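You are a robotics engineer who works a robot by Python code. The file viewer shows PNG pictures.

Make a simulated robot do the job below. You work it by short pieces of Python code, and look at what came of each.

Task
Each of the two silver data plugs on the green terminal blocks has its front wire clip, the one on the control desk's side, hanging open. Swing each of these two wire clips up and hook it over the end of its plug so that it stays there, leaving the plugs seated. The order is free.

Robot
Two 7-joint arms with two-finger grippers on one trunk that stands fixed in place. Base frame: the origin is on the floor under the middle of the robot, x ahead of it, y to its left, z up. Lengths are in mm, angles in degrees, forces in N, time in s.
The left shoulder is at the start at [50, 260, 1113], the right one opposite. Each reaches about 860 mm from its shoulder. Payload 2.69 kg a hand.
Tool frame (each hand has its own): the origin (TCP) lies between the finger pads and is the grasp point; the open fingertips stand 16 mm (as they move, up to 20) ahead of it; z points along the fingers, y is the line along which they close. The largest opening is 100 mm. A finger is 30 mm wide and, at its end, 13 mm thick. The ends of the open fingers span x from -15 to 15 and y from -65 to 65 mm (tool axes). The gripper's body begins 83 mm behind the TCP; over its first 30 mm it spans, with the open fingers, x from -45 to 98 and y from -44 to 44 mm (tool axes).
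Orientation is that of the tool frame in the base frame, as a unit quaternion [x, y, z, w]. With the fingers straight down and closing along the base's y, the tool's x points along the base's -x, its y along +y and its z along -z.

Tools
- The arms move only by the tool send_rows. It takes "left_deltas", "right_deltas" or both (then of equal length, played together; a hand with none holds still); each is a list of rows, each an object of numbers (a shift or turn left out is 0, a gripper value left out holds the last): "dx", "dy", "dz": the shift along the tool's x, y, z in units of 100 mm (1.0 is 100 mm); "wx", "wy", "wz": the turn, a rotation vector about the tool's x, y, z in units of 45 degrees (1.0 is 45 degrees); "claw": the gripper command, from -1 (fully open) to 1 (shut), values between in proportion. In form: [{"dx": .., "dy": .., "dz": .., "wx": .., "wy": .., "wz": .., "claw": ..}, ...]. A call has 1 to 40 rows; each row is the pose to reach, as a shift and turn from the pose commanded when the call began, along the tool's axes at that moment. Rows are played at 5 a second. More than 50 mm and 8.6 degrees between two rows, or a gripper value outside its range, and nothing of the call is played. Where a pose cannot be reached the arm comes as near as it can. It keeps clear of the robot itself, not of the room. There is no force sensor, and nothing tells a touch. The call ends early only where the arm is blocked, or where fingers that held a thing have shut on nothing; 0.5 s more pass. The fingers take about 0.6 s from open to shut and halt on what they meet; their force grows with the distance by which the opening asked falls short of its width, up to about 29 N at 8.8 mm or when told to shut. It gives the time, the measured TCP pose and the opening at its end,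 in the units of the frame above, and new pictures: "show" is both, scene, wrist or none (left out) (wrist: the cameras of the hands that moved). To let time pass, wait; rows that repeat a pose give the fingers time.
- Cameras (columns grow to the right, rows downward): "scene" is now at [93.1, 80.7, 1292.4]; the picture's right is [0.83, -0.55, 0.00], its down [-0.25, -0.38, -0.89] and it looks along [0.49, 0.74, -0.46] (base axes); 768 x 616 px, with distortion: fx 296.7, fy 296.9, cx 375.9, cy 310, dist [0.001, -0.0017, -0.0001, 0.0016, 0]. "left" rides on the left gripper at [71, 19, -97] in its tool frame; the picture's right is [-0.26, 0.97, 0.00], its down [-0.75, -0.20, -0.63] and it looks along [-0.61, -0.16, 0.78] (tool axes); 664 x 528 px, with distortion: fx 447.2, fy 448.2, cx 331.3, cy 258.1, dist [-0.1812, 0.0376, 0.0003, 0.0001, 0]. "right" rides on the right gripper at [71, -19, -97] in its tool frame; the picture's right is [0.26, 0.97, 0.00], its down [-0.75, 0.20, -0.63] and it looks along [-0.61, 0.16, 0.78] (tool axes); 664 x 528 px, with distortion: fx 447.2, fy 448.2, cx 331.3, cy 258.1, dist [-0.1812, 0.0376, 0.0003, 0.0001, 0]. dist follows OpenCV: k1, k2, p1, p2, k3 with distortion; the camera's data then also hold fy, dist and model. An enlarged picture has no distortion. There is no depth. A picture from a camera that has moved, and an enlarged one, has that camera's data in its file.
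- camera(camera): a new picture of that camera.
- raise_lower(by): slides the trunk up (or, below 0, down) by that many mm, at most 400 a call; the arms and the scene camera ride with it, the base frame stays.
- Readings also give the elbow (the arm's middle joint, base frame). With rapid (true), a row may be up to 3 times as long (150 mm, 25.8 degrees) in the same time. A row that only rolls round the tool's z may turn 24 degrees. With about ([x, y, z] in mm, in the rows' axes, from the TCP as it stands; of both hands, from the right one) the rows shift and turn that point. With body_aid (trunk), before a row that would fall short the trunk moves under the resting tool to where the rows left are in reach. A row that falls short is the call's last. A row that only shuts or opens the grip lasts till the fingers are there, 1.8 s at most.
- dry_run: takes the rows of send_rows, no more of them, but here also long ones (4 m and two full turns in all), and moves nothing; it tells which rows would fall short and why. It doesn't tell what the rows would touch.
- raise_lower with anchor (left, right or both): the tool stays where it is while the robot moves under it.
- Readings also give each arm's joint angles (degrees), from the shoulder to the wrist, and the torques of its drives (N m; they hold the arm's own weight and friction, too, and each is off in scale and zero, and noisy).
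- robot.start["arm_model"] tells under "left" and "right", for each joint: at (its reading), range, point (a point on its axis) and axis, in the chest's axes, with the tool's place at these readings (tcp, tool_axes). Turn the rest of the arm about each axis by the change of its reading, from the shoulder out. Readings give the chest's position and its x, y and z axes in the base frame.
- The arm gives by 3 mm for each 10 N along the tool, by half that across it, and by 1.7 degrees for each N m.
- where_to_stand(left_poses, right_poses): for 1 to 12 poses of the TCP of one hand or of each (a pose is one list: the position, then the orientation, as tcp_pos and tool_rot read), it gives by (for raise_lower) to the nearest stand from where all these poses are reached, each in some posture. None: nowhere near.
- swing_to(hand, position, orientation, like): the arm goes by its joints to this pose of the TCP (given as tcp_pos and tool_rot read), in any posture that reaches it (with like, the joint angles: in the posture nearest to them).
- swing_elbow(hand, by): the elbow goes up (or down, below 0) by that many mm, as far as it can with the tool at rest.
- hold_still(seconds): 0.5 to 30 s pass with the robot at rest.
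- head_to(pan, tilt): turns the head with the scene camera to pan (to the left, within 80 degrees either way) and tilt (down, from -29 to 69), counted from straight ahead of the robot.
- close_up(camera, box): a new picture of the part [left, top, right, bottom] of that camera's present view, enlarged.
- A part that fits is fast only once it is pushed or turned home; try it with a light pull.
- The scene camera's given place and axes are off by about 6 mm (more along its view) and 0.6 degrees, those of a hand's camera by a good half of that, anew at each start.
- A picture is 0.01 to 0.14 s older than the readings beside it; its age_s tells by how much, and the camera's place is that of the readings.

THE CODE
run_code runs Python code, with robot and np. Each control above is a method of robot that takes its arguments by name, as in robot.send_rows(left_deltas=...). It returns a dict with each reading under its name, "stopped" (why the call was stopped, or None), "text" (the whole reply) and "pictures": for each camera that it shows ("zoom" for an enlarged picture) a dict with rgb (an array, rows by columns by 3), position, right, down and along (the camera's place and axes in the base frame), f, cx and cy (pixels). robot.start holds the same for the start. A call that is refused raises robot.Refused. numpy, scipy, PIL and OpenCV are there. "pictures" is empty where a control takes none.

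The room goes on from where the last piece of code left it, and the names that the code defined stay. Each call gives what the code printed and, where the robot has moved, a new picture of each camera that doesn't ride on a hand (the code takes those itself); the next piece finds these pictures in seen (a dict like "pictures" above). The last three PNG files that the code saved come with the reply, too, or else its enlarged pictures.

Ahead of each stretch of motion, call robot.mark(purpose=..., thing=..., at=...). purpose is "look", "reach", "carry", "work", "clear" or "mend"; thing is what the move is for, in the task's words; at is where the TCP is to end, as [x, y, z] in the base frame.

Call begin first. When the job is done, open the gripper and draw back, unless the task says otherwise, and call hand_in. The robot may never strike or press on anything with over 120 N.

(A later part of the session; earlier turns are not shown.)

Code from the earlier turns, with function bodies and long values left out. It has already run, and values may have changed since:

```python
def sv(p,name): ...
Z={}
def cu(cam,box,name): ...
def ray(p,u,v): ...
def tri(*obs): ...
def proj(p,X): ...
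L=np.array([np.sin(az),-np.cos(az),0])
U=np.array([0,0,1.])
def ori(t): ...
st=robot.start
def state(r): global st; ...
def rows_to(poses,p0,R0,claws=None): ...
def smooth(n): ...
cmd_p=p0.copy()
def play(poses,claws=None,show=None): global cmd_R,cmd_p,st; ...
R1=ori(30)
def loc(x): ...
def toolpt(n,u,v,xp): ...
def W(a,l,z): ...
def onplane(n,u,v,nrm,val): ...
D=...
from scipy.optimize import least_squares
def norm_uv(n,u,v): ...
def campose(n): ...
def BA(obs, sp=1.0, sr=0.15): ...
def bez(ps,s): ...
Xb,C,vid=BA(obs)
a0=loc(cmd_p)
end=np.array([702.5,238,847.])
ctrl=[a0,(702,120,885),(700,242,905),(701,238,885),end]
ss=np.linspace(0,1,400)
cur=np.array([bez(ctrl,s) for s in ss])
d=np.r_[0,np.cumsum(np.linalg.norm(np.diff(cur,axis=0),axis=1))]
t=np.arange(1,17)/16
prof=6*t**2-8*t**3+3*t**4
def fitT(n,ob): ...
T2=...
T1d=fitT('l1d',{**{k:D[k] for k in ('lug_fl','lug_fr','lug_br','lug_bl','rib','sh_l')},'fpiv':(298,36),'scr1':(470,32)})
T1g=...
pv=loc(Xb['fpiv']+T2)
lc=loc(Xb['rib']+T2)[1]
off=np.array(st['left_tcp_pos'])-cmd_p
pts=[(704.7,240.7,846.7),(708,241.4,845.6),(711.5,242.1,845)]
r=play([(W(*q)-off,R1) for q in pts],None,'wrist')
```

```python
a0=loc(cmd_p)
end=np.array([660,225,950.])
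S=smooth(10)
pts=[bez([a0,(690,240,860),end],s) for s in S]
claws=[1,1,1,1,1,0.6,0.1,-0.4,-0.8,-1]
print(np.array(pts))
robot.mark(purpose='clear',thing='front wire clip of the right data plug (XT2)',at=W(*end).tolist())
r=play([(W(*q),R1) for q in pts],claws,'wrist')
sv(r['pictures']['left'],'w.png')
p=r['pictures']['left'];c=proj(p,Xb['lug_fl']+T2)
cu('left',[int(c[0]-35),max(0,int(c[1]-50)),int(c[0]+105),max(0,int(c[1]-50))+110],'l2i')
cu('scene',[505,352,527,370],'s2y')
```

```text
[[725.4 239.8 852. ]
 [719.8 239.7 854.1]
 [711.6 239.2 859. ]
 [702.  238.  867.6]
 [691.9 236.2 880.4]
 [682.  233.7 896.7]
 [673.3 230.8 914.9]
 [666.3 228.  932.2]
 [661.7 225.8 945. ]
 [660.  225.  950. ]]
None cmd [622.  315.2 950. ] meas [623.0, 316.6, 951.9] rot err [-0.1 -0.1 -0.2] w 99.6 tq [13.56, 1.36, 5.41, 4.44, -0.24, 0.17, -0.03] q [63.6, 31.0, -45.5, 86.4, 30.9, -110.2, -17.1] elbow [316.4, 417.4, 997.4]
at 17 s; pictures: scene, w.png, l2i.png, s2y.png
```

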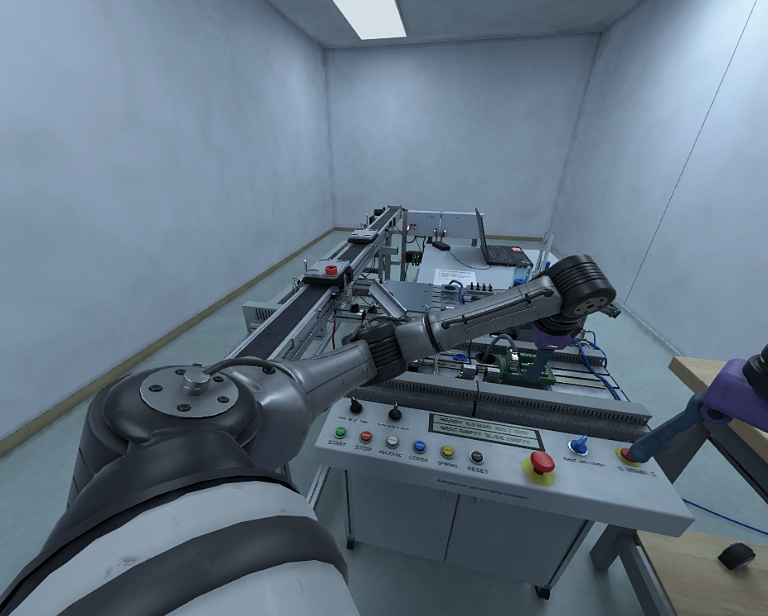

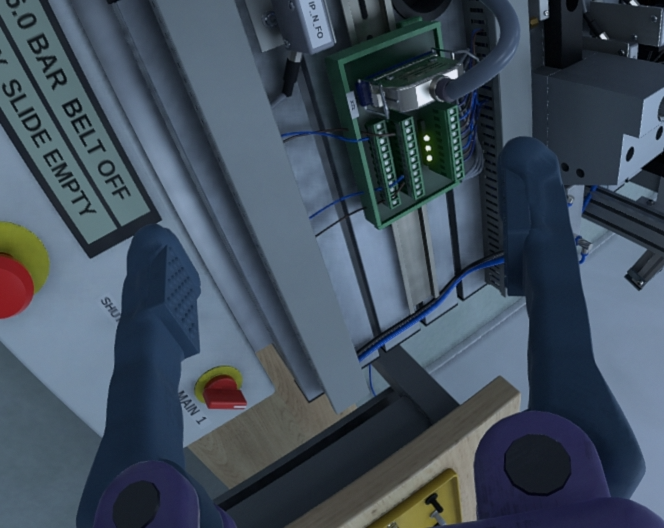

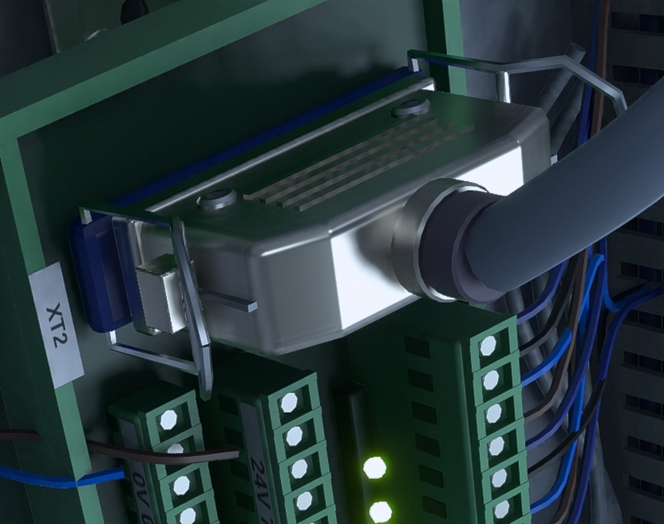

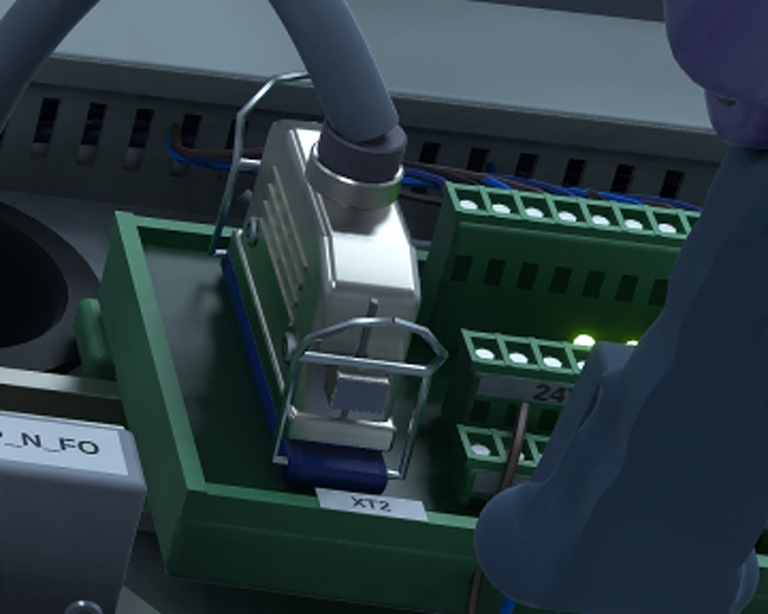

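```python
T=fitT('l2i',{'lug_fl':(161,275),'lug_fr':(171,334),'rib':(251,306),'scr1':(215,195),'scr2':(410,104),'fpiv':(83,210),'bpiv':(411,53),'bbar':(502,68)})
l=loc(Xb['bar_l']+T)[1]
print('front',onplane('l2i',83,210,L,l),onplane('l2i',175,221,L,l),'rear',onplane('l2i',411,53,L,l+.6),onplane('l2i',502,68,L,l+.6))
cu('scene',[300,330,700,530],'sall2')
```

```text
l2i rms 1.9636623191212332
front [752.5 232.1 820.8] [755.3 232.1 838.3] rear [809.7 232.7 818.6] [808.4 232.7 838.3]
at 17 s; pictures: sall2.png
```

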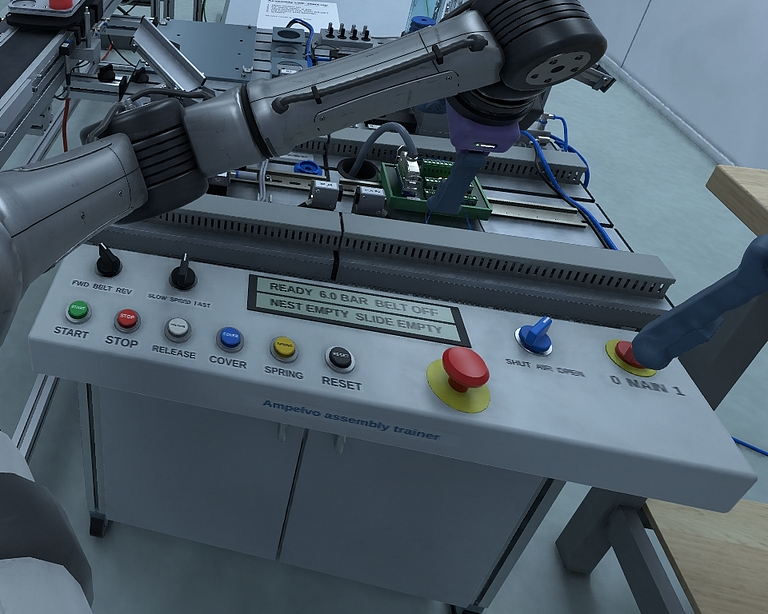

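Request:
hand_in()

```text
Handed in.
```

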